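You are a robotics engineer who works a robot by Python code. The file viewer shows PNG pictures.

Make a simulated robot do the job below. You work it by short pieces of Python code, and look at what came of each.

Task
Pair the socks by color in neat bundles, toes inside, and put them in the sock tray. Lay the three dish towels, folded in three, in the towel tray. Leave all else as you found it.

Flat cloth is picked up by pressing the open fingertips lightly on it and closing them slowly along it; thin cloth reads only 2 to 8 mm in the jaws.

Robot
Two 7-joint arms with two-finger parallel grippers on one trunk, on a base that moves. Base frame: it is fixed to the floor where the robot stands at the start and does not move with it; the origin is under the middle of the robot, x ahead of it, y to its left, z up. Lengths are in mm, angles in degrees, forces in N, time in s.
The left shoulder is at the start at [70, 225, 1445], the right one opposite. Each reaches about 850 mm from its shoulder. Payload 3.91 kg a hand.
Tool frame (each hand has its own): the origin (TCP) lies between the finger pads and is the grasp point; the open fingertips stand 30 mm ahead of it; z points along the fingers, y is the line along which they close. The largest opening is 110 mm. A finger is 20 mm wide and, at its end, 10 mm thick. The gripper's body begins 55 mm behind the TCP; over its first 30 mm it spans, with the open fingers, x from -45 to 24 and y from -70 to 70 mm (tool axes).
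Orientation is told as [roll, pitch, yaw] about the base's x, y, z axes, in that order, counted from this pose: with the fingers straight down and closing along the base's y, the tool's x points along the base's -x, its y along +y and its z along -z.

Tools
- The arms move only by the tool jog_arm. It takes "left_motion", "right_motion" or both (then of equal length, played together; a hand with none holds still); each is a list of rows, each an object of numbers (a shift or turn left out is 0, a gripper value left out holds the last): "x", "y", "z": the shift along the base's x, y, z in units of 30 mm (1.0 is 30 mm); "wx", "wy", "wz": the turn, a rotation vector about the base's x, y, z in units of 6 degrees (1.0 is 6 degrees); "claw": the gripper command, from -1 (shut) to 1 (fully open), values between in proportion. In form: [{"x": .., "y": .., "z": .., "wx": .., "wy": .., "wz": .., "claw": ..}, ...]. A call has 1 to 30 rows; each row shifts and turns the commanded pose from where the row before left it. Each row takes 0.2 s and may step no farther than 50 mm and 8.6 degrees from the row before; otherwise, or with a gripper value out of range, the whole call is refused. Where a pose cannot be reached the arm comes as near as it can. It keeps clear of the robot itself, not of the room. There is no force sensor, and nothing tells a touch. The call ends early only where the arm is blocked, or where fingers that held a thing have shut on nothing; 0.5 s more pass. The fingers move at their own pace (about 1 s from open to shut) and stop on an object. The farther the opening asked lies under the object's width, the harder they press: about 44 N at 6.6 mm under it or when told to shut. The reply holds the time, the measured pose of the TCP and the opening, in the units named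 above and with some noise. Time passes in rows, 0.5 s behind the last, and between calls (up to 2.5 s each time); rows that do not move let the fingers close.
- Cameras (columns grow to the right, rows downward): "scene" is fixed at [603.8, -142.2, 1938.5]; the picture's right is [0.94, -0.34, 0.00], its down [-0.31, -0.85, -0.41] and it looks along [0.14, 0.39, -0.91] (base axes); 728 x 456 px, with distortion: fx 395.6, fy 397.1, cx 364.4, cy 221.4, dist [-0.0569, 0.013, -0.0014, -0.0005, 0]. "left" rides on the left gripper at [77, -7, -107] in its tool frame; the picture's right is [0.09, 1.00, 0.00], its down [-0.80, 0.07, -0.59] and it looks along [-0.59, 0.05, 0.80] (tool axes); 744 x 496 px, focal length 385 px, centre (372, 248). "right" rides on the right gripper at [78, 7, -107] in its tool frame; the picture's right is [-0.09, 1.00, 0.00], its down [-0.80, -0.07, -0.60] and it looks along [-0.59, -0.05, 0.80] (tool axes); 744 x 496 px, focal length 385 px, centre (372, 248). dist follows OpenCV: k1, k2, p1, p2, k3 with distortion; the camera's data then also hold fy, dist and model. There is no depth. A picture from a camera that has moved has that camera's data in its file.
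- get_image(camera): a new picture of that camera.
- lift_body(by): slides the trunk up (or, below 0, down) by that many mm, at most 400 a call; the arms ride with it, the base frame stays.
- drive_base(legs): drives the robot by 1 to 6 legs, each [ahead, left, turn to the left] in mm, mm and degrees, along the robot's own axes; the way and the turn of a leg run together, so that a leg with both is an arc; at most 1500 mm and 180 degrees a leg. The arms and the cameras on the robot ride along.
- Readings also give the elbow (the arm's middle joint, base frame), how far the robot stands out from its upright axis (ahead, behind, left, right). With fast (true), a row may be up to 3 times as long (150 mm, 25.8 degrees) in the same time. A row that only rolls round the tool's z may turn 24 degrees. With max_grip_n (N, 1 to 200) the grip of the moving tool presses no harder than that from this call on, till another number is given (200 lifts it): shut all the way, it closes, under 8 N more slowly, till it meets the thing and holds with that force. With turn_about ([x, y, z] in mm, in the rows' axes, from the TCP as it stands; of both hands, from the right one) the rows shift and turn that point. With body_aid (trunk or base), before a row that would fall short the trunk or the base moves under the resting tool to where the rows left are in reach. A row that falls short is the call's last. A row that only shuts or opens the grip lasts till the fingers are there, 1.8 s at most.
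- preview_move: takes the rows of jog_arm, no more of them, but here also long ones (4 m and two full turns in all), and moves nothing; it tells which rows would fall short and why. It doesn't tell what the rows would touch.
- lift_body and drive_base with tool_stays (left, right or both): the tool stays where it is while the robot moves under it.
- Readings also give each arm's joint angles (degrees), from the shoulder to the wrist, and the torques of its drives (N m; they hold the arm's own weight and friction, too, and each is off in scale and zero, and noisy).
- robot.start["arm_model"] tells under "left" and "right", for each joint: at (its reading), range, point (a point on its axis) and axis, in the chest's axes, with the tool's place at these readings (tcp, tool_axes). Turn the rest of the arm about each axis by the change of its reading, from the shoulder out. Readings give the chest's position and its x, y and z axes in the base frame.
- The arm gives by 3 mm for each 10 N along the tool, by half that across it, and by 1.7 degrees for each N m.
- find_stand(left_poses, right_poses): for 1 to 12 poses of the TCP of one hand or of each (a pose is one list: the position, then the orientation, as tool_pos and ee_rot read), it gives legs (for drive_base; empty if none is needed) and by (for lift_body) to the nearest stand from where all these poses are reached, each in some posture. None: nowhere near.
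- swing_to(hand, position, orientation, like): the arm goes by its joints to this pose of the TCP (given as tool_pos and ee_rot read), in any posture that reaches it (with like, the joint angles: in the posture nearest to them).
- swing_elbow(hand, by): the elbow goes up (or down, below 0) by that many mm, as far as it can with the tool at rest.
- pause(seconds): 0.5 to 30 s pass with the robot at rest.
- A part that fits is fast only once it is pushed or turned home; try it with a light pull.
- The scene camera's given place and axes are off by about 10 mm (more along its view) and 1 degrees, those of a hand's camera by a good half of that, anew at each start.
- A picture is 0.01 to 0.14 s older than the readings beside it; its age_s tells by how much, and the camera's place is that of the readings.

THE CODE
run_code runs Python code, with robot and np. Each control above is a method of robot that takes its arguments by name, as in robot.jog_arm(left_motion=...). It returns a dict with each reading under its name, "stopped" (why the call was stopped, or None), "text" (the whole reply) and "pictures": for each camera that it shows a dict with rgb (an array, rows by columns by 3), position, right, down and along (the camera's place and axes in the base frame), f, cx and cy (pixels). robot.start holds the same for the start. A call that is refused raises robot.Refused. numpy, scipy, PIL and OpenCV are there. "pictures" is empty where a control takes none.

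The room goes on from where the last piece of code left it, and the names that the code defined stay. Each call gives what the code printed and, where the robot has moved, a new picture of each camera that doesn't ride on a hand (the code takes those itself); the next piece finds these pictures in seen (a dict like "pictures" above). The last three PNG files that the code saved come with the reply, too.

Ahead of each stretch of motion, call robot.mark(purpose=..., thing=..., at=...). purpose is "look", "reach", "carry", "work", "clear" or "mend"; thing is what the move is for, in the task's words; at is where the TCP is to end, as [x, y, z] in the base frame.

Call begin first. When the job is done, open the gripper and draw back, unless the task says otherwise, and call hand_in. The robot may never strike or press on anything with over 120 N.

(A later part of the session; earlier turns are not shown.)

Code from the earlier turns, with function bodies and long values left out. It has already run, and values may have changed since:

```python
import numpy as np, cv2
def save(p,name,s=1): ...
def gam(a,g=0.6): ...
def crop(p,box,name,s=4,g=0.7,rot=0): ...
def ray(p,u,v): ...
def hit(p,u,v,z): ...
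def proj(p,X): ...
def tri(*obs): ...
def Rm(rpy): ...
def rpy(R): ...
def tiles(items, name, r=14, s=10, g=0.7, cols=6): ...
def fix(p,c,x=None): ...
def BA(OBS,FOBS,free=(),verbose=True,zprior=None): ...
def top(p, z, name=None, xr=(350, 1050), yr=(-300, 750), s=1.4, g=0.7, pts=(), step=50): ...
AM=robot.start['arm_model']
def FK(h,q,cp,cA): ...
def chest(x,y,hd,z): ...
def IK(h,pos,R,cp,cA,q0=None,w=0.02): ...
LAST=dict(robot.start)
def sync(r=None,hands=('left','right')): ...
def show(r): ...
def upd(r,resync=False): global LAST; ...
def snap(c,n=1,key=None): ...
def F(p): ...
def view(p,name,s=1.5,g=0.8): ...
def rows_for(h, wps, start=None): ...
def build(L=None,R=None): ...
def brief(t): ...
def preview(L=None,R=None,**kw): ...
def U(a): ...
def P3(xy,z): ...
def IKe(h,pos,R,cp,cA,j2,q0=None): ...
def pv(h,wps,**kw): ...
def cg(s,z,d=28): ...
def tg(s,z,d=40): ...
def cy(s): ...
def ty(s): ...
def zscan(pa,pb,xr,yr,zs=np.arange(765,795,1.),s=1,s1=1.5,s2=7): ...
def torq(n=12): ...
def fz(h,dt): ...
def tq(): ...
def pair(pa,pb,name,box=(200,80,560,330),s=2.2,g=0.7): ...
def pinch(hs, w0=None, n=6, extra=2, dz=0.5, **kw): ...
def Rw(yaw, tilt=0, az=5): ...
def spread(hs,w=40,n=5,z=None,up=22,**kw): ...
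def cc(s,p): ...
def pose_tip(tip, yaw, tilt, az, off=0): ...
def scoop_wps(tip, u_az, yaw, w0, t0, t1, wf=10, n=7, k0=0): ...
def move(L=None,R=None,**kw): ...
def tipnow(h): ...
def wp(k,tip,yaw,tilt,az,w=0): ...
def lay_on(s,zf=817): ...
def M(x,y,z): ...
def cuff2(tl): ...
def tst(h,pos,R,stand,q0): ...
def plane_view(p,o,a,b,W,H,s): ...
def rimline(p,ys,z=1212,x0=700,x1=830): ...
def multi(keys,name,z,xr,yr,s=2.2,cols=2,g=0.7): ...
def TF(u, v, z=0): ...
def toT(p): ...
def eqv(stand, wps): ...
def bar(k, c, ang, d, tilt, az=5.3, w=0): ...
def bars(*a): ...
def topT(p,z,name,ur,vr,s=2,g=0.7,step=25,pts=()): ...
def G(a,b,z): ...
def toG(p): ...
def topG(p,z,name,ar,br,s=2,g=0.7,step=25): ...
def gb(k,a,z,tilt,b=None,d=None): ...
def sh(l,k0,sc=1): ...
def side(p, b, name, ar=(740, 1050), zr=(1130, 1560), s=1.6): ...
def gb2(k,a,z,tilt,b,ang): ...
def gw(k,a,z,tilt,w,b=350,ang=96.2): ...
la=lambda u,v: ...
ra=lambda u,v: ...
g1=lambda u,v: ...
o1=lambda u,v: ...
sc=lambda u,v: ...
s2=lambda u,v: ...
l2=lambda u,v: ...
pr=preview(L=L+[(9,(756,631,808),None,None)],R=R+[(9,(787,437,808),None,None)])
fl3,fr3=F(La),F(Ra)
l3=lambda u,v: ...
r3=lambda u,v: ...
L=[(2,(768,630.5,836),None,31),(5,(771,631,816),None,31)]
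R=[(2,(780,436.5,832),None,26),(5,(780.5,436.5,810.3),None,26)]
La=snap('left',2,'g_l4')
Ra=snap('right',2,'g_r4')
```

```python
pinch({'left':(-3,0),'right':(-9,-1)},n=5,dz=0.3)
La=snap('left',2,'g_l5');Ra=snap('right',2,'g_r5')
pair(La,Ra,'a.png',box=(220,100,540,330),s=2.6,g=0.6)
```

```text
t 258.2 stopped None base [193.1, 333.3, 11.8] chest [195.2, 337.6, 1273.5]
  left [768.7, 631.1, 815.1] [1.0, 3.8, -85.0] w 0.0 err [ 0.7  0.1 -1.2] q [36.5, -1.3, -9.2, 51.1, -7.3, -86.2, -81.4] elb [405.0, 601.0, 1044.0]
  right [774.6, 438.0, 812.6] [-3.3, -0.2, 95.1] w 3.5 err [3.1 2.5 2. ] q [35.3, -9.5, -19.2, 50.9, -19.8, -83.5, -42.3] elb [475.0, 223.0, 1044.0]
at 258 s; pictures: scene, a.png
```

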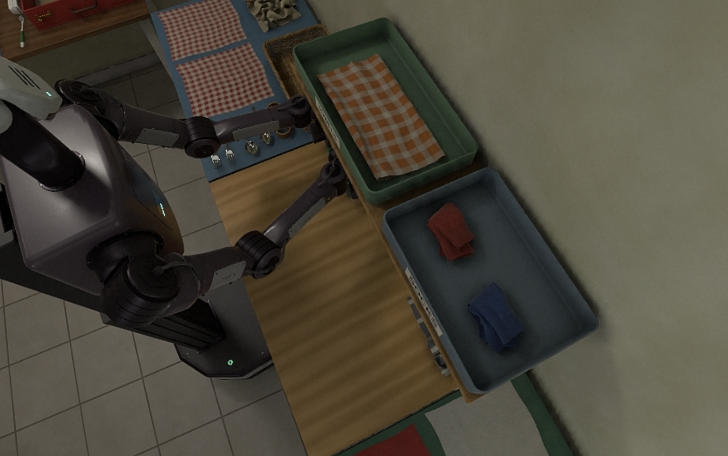

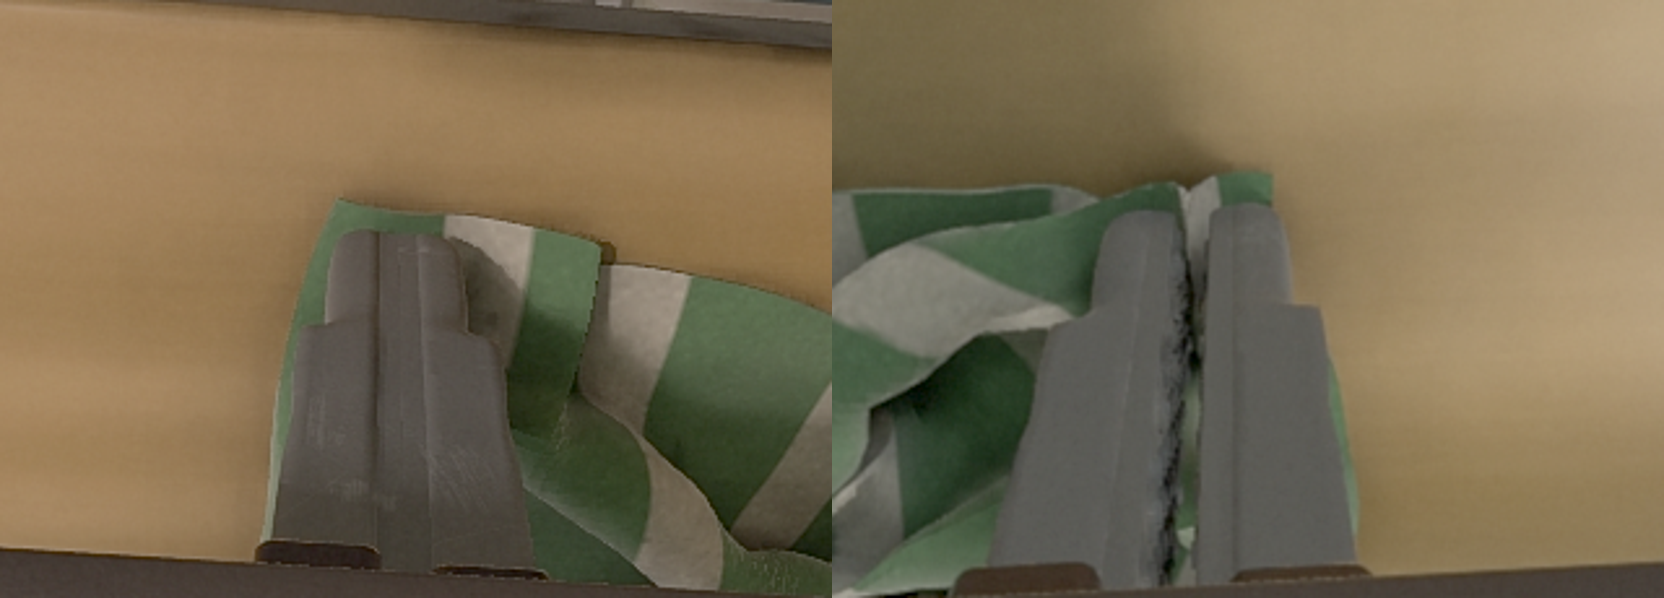

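```python
robot.mark(purpose='mend',thing='green dish towel',at=[774,631,812])
move(L=[(1,(769,631,820),None,12),(3,(773,631.5,821),None,29),(4,(773.5,631.5,819),None,29),(6,(773.5,631.5,810.8),None,29)])
La=snap('left',2,'g_l6');crop(La,(220,100,540,330),'a.png',3.5,0.6)
```

```text
left rows 6 max step 4.3 mm 0.0 deg
t 259.8 stopped None base [193.1, 333.3, 11.9] chest [194.2, 337.2, 1273.6]
  left [774.2, 631.7, 812.3] [1.1, 3.8, -85.0] w 29.0 err [0.7 0.2 1.5] q [38.3, -1.5, -9.2, 47.7, -7.3, -84.6, -81.3] elb [412.0, 601.0, 1051.0]
  right [773.9, 437.8, 812.6] [-3.3, -0.2, 95.1] w 3.5 err [2.4 2.3 2. ] q [35.3, -9.5, -19.2, 50.8, -19.8, -83.4, -42.4] elb [475.0, 223.0, 1044.0]
at 260 s; pictures: scene, a.png
```

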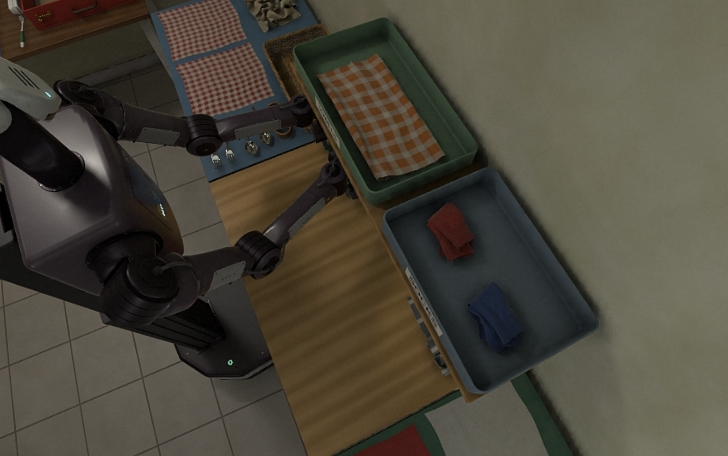

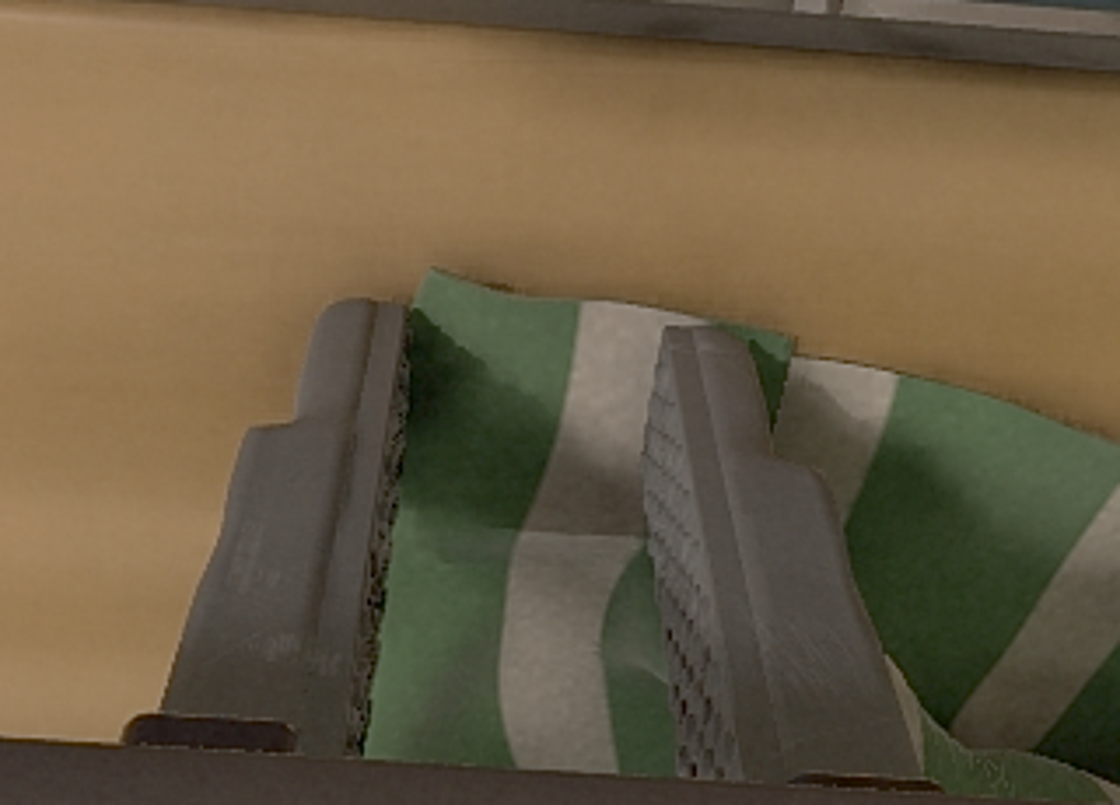

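```python
pinch({'left':(-5,-0.5)},n=5,dz=-0.5)
La=snap('left',2,'g_l7');crop(La,(220,100,540,330),'a.png',3.5,0.6)
```

```text
t 261.7 stopped None base [193.1, 333.3, 11.8] chest [194.5, 337.4, 1273.5]
  left [770.4, 630.9, 812.5] [1.4, 3.8, -84.9] w 2.6 err [ 1.9 -0.1  2.2] q [36.9, -1.3, -9.3, 50.1, -7.4, -85.2, -81.1] elb [406.0, 601.0, 1046.0]
  right [774.2, 437.8, 812.6] [-3.2, -0.2, 95.1] w 3.5 err [2.7 2.3 2. ] q [35.4, -9.6, -19.2, 50.7, -19.8, -83.5, -42.4] elb [475.0, 223.0, 1044.0]
at 262 s; pictures: scene, a.png
```

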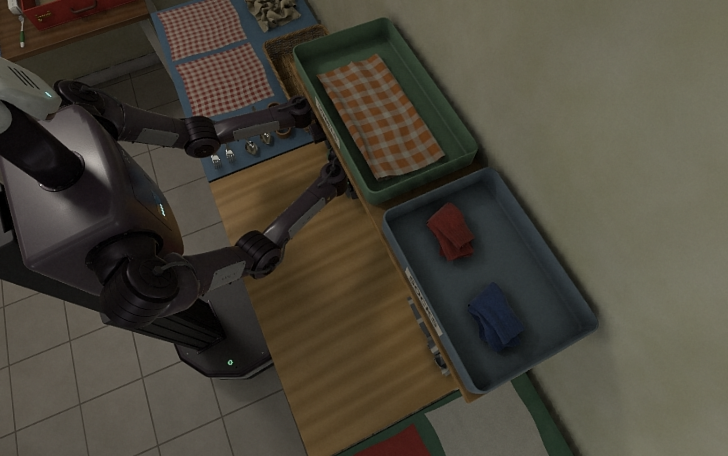

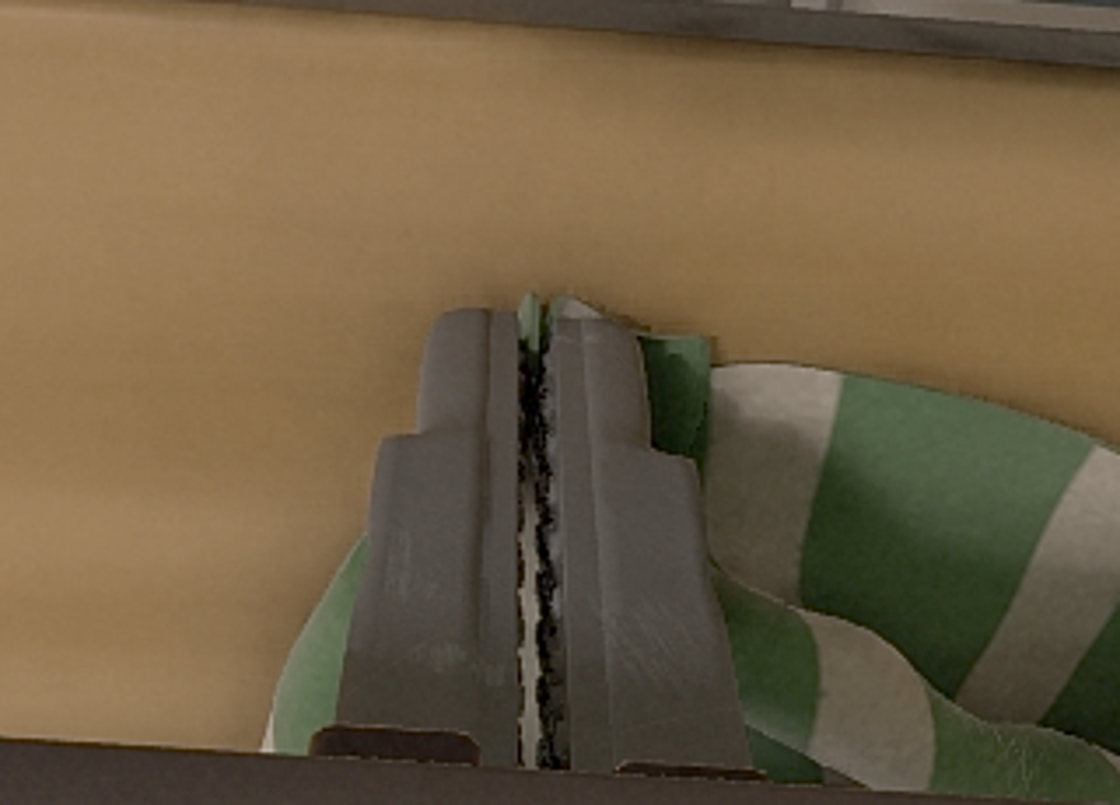

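```python
print(AM['left']['range'],AM['right']['range'])
def chest(stand,z):
    h=stand[2];return [stand[0],stand[1]+3,z],[list(np.r_[U(h),0]),list(np.r_[U(h+90),0]),[0,0,1]]
def chk(h,stand,z,pos,R,q0=None):
    cp,cA=chest(stand,z);q,e,er=IK(h,np.array(pos,float),R,cp,cA,q0=LAST[h+'_joint angles'] if q0 is None else q0)
    t,Rt,pts,_=FK(h,q,cp,cA);return q.round(),round(e,1),round(er,1),'reach',round(np.linalg.norm(pts[5]-pts[1]))
print('orange ref',chk('left',(155,248,5.3),1331,(720,290,808),Rw(-173,4)),chk('right',(155,248,5.3),1331,(411,250,808),Rw(7,0)))
for vb in(70,90,120):
    st=tuple(G(177,vb+163,0)[:2])+(5.3,)
    print(vb,np.round(st),chk('right',st,1331,TF(730,62,808),Rw(185.3,4),q0=[37,-10,-19,47,-19,-82,-130]),chk('left',st,1331,TF(420,62,808),Rw(5.3,0),q0=[-5,5,-10,110,-5,-87,0]))
```

```text
[[-66.0, 170.0], [-23.0, 147.0], [-147.0, 147.0], [2.0, 144.0], [-84.0, 84.0], [-115.0, 115.0], [-172.0, 172.0]] [[-66.0, 170.0], [-23.0, 147.0], [-147.0, 147.0], [2.0, 144.0], [-84.0, 84.0], [-115.0, 115.0], [-172.0, 172.0]]
orange ref (array([  41.,  -10.,  -31.,   34.,  -29.,  -68., -121.]), np.float64(0.0), np.float64(0.0), 'reach', 636) (array([-13.,  13., -52., 104.,  35., -86.,  16.]), np.float64(0.0), np.float64(0.0), 'reach', 432)
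70 [155. 248.   5.] (array([  33.,   -6.,  -23.,   46.,  -22.,  -74., -136.]), np.float64(0.0), np.float64(0.0), 'reach', 619) (array([ -9.,  10., -53., 101.,  17., -87.,  37.]), np.float64(0.0), np.float64(0.0), 'reach', 453)
90 [153. 268.   5.] (array([  31.,   -4.,  -21.,   48.,  -24.,  -74., -136.]), np.float64(0.0), np.float64(0.0), 'reach', 614) (array([ -6.,   8., -56.,  98.,  18., -88.,  39.]), np.float64(0.0), np.float64(0.0), 'reach', 463)
120 [150. 298.   5.] (array([  30.,   -1.,  -18.,   51.,  -26.,  -75., -137.]), np.float64(0.0), np.float64(0.0), 'reach', 606) (array([ -4.,   4., -59.,  94.,  19., -88.,  41.]), np.float64(0.0), np.float64(0.0), 'reach', 481)
at 262 s; pictures: none, as the robot has not moved
```

```python
L=[(2,(758,630,824),None,0),wp(7,TF(745,408,815),-85,9,15),wp(14,TF(685,402,885),-85,22,5.3)]
R=[(2,(762,432,824),None,0),wp(7,TF(735,150,820),95,10,5.3),wp(14,TF(712,15,900),95,22,5.3)]
print([np.round(x[1]) for x in L],[np.round(x[1]) for x in R])
pr=preview(L=L,R=R)
if 'every row' in pr['text']:
    robot.mark(purpose='work',thing='green dish towel',at=list(L[-1][1]))
    move(L=L,R=R)
    La=snap('left',2,'g_l8');Ra=snap('right',2,'g_r8');Sg=snap('scene',2)
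    pair(La,Ra,'a.png',box=(0,0,744,400),s=1.2,g=0.65);crop(Sg,(190,70,450,330),'b.png',4,0.6)
```

```text
[array([758, 630, 824]), array([703., 605., 845.]), array([637., 599., 913.])] [array([762, 432, 824]), array([716., 349., 850.]), array([699., 214., 928.])]
left rows 14 max step 16.1 mm 2.2 deg
right rows 14 max step 26.6 mm 2.0 deg
preview: every row is in reach
left rows 14 max step 16.1 mm 2.2 deg
right rows 14 max step 26.6 mm 2.0 deg
t 265.0 stopped None base [193.1, 333.3, 11.8] chest [193.5, 336.6, 1273.5]
  left [636.9, 599.5, 912.2] [21.7, 0.1, -85.2] w 2.3 err [ 0.2  0.3 -0.6] q [-1.5, -0.6, -5.3, 113.6, -12.2, -90.3, -79.7] elb [225.0, 568.0, 973.0]
  right [699.9, 214.5, 926.8] [-22.0, -0.2, 94.9] w 2.9 err [ 0.5  0.6 -1. ] q [-2.6, -3.0, 7.1, 118.1, -35.0, -93.6, -56.2] elb [308.0, 144.0, 973.0]
at 266 s; pictures: scene, a.png, b.png
```

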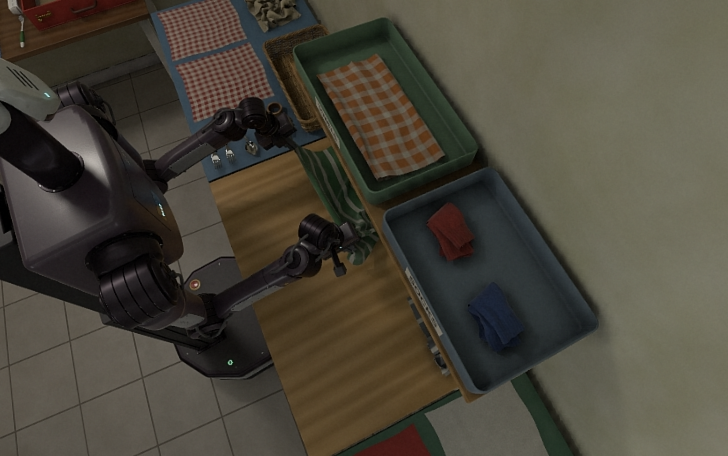

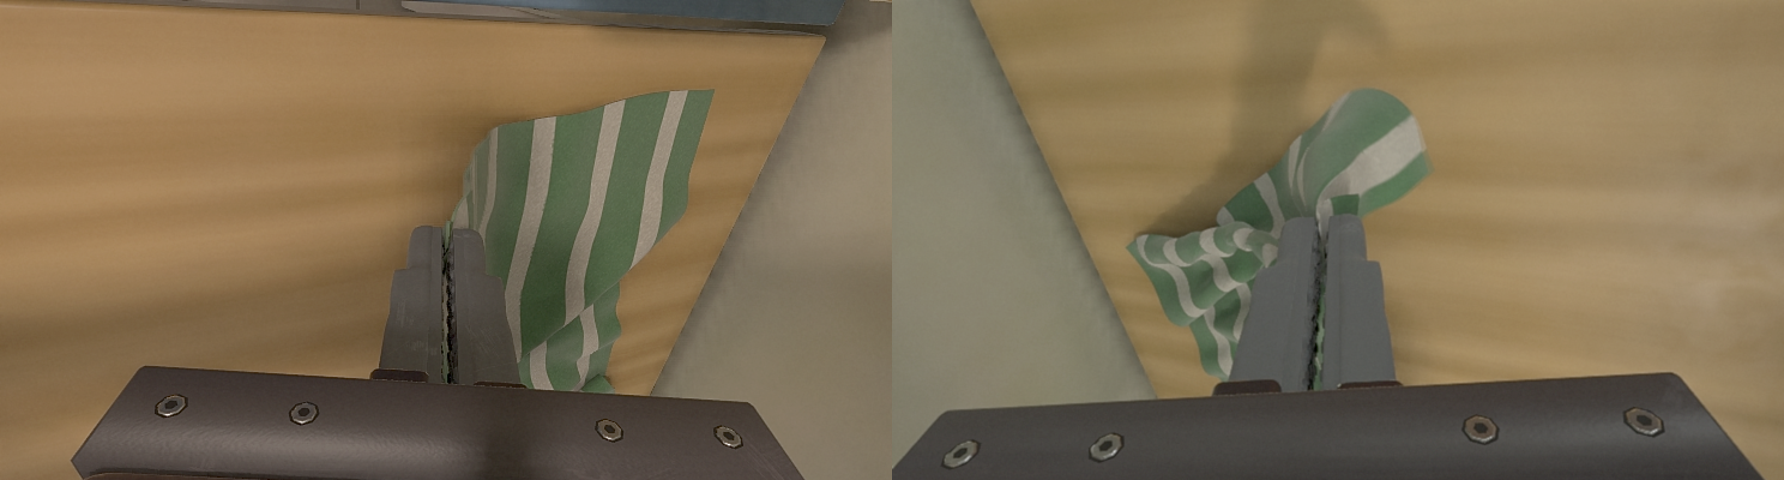

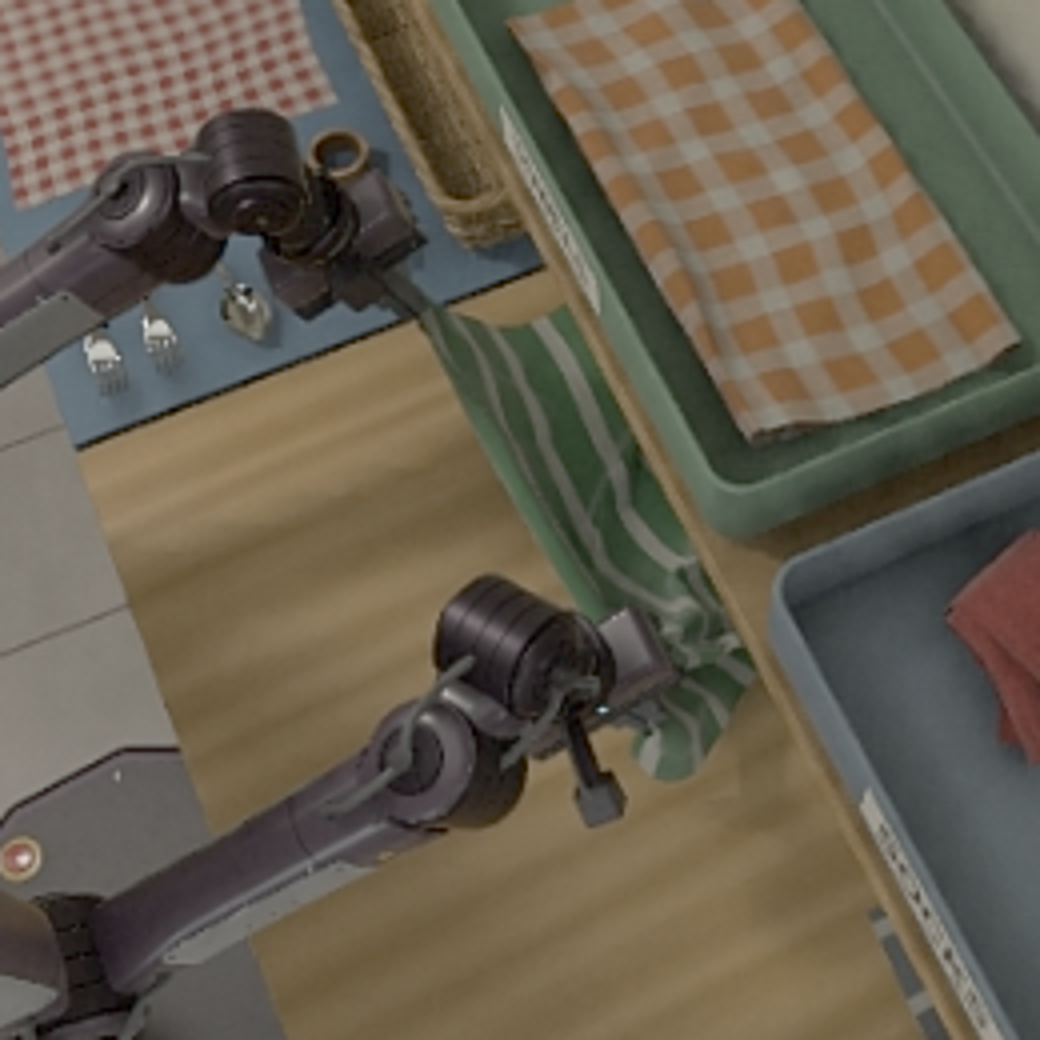

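```python
Ra=snap('right',6,'g_r8');Sg=snap('scene',6,'Sg1');crop(Ra,(170,50,480,340),'a.png',4,0.55);crop(Sg,(300,190,400,280),'b.png',11,0.55);crop(La,(330,50,620,340),'c.png',4,0.6)
```

```text
at 266 s; pictures: a.png, b.png, c.png
```

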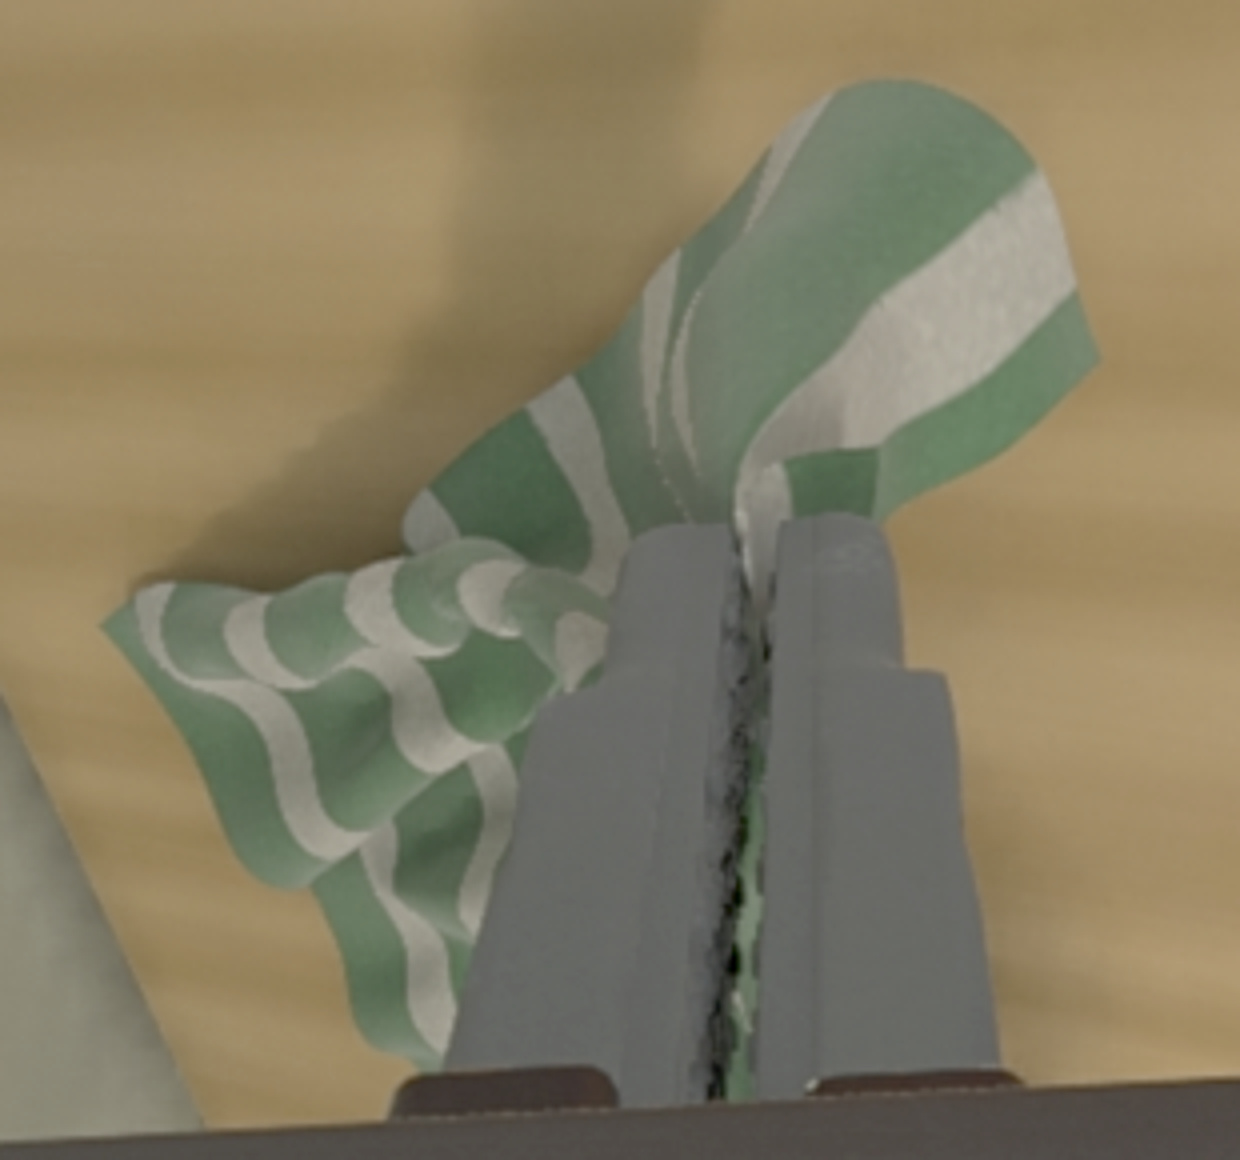

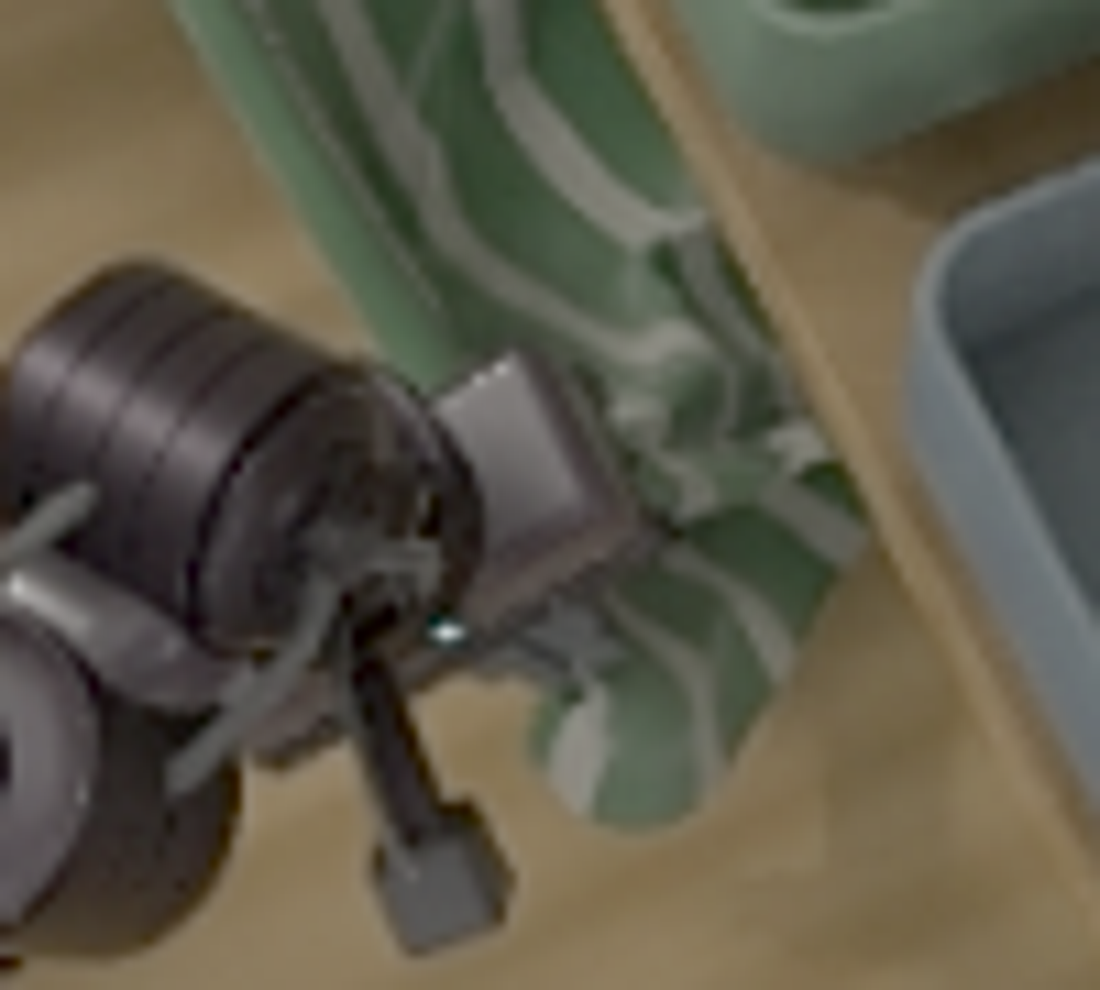

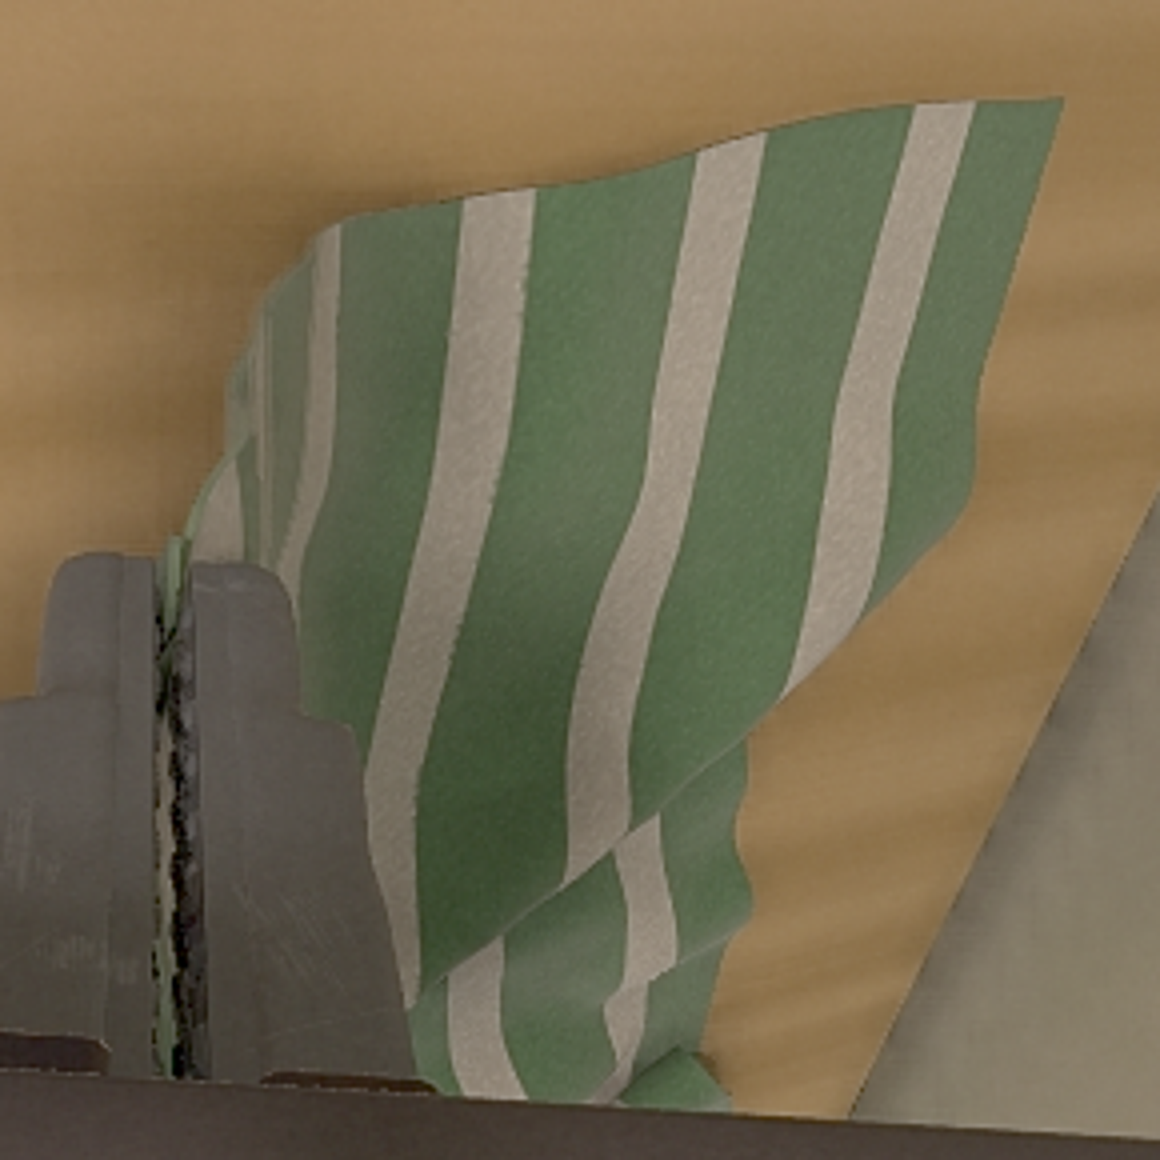

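```python
fl=F(La);lc=lambda u,v:(fl,330+u/4-.5,50+v/4-.5)
P=[hit(*lc(*q),780.5) for q in[(1064,97),(975,101),(915,105),(768,132),(698,152),(535,188),(464,198)]]
print(np.round(P,1),np.round(np.linalg.norm(np.diff(P,axis=0),axis=1),1))
fr=F(Ra);fs=F(Sg);rc=lambda u,v:(fr,170+u/4-.5,50+v/4-.5);sc=lambda u,v:(fs,300+u/11-.5,190+v/11-.5)
print(tri(rc(1035,170),sc(588,815)),tri(rc(830,95),sc(700,800)),tri(rc(680,250),sc(780,685)),tri(rc(570,378),sc(850,565)))
print('tips',tipnow('left').round(),tipnow('right').round(),np.linalg.norm(tipnow('left')-tipnow('right')))
print('back right',hit(*rc(102,625),781).round(),hit(*rc(405,520),781).round())
multi([La,Ra,Sg],'a.png',781,(600,960),(130,680),s=1.6,cols=2)
```

```text
[[872.3 651.7 780.5]
 [849.5 648.8 780.5]
 [834.9 646.8 780.5]
 [802.5 639.3 780.5]
 [788.3 634.7 780.5]
 [755.8 626.1 780.5]
 [741.9 623.4 780.5]] [23.  14.7 33.3 14.9 33.6 14.1]
(array([705.1, 190. , 835.7]), [0.3, 0.3]) (array([735.6, 187.6, 823.1]), [0.1, 0.1]) (array([769.8, 218.4, 799.8]), [0.4, 0.4]) (array([802.9, 251.1, 782.5]), [0.8, 0.8])
tips [648. 600. 885.] [711. 215. 900.] 390.7087924995524
back right [945. 339. 781.] [847. 291. 781.]
at 266 s; pictures: a.png
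```

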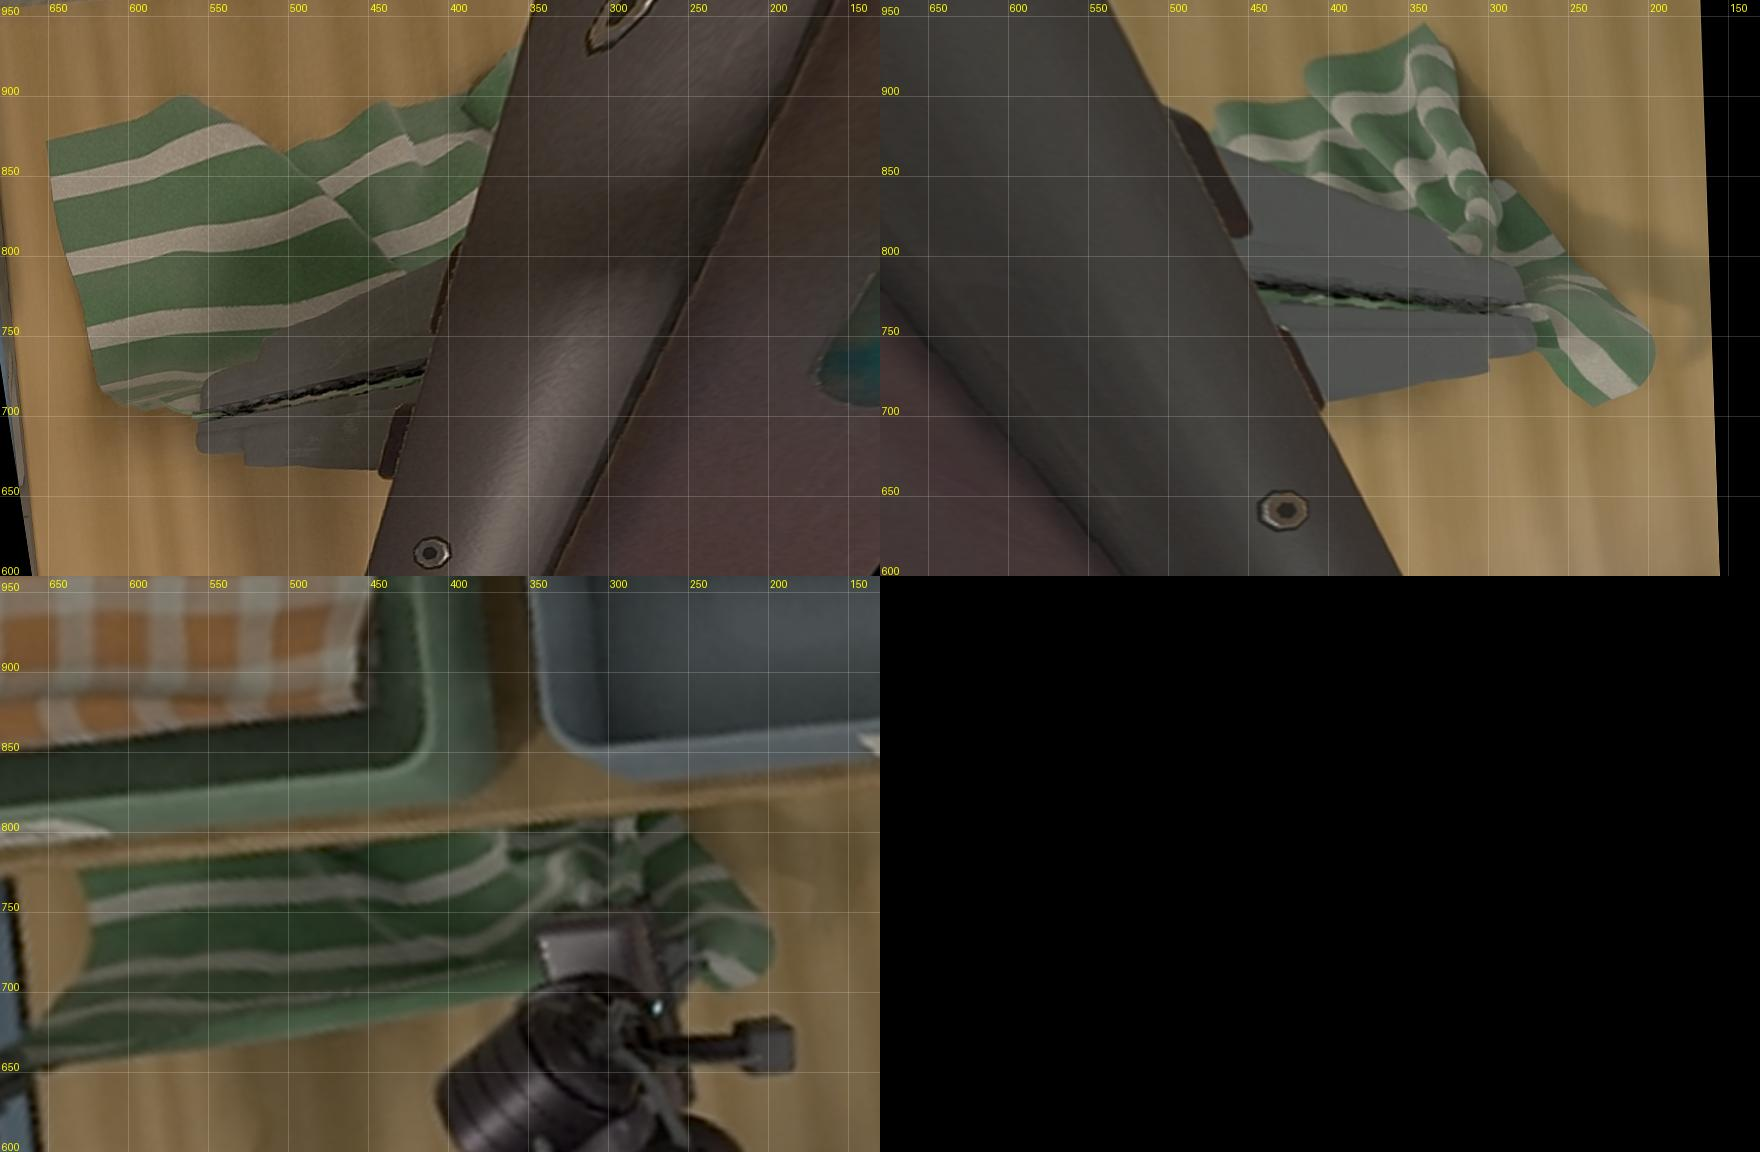

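```python
def goto(stand,**kw):
    b=LAST['robot x, y, heading'];d=np.array(stand[:2])-b[:2];hm=(stand[2]+b[2])/2
    leg=[float(d@U(hm)),float(d@U(hm+90)),float(stand[2]-b[2])];print('leg',np.round(leg,1))
    return upd(robot.drive_base(legs=[leg],**kw),True)
def toT(p):
    v=(p[1]-200)/np.cos(np.radians(5.3));return np.array([p[0]+v*np.sin(np.radians(5.3)),v])
robot.mark(purpose='work',thing='green dish towel',at=list(TF(678,273,1047)))
goto((151.5,283,5.3))
upd(robot.lift_body(by=57.5),True)
print(toT(tipnow('left')),toT(tipnow('right')),tipnow('left')[2],tipnow('right')[2])
La=snap('left',2,'g_l9');Ra=snap('right',2,'g_r9');Sg=snap('scene',2)
pair(La,Ra,'a.png',box=(0,0,744,400),s=1.2,g=0.65);crop(Sg,(190,90,450,350),'b.png',4,0.6)
```

```text
leg [-48.6 -43.6  -6.5]
t 267.5 stopped None base [145.7, 283.4, 5.4] chest [151.0, 286.2, 1273.5]
  left [622.3, 496.7, 912.5] [21.8, 0.2, -91.6] w 2.3 err [0. 0. 0.] q [-1.4, -0.2, -5.6, 113.5, -12.1, -90.2, -79.3] elb [210.0, 515.0, 973.0]
  right [640.9, 107.4, 926.3] [-22.0, -0.2, 88.4] w 2.9 err [0. 0. 0.] q [-2.5, -2.8, 7.0, 117.9, -35.0, -93.6, -56.1] elb [244.0, 82.0, 973.0]
t 268.9 stopped None base [145.8, 283.5, 5.4] chest [152.0, 286.5, 1331.1]
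  left [622.8, 497.0, 969.6] [21.8, 0.2, -91.6] w 2.3 err [0. 0. 0.] q [-1.4, -0.2, -5.6, 113.5, -12.1, -90.2, -79.4] elb [210.0, 515.0, 1031.0]
  right [641.1, 107.6, 983.1] [-21.9, -0.2, 88.4] w 2.9 err [0. 0. 0.] q [-2.6, -2.8, 7.1, 118.0, -35.4, -93.5, -55.8] elb [243.0, 82.0, 1031.0]
[661.47142181 298.06041498] [643.69632137 -93.0129667 ] 941.7455948931745 955.2650819639116
at 270 s; pictures: scene, a.png, b.png
```

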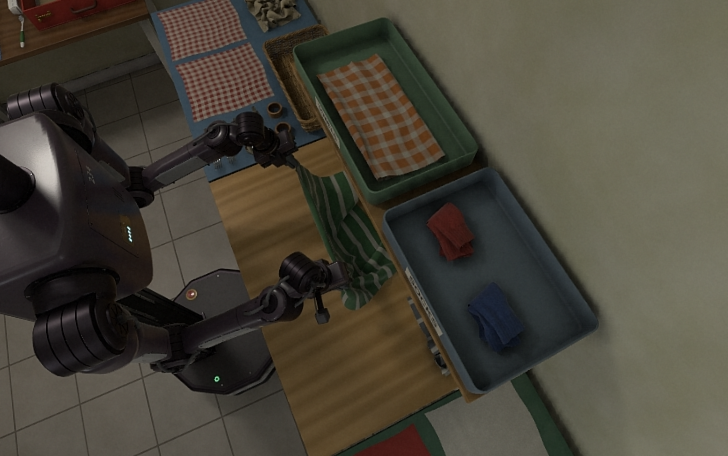

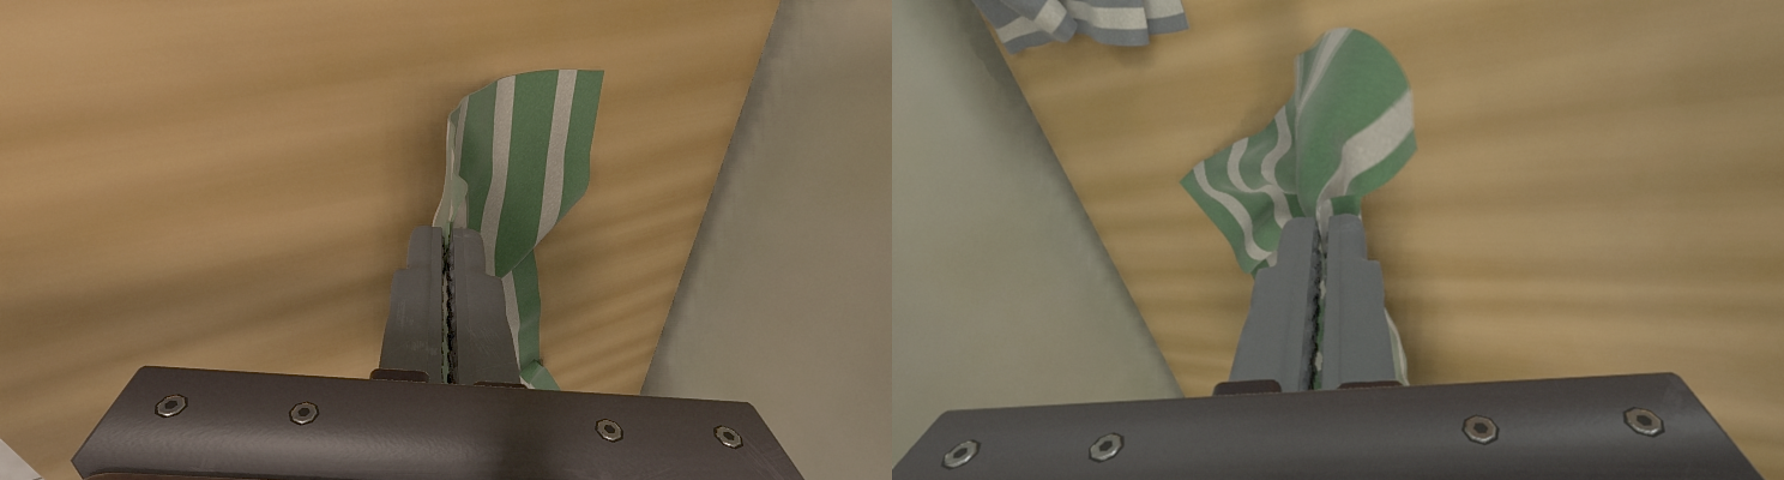

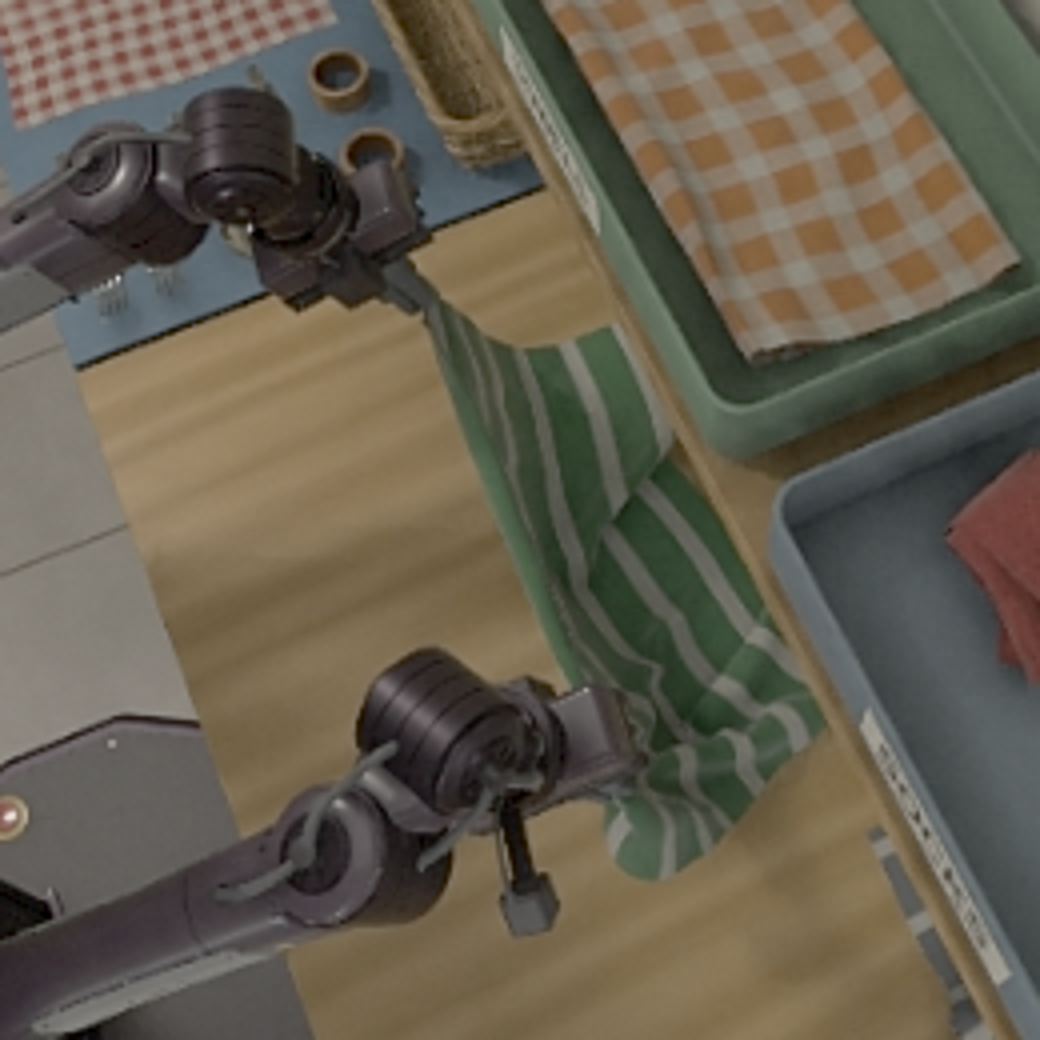

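```python
L=[wp(6,TF(690,286,1045),-85,27,5.3)];R=[wp(6,TF(684,-104,1062),95,27,5.3)]
pr=preview(L=L,R=R)
if 'every row' in pr['text']:
    move(L=L,R=R)
    La=snap('left',2,'g_l10');Ra=snap('right',2,'g_r10');Sg=snap('scene',2)
    pair(La,Ra,'a.png',box=(100,0,644,380),s=1.6,g=0.65);crop(Sg,(220,110,450,340),'b.png',4.5,0.6)
```

```text
left rows 6 max step 22.1 mm 1.7 deg
right rows 6 max step 23.5 mm 1.7 deg
preview: every row is in reach
left rows 6 max step 22.1 mm 1.7 deg
right rows 6 max step 23.5 mm 1.7 deg
t 272.8 stopped None base [145.8, 283.5, 5.4] chest [152.6, 286.6, 1331.2]
  left [650.0, 483.3, 1072.2] [26.9, 0.4, -84.8] w 2.3 err [-0.  -0.2  0.5] q [10.3, 1.9, -11.6, 118.2, -9.0, -101.6, -69.8] elb [269.0, 530.0, 1040.0]
  right [680.3, 96.1, 1089.7] [-27.1, -0.1, 95.0] w 2.9 err [0.3 0.9 1. ] q [9.8, -5.4, 7.1, 121.9, -12.3, -104.1, -86.1] elb [306.0, 101.0, 1040.0]
at 273 s; pictures: scene, a.png, b.png
```

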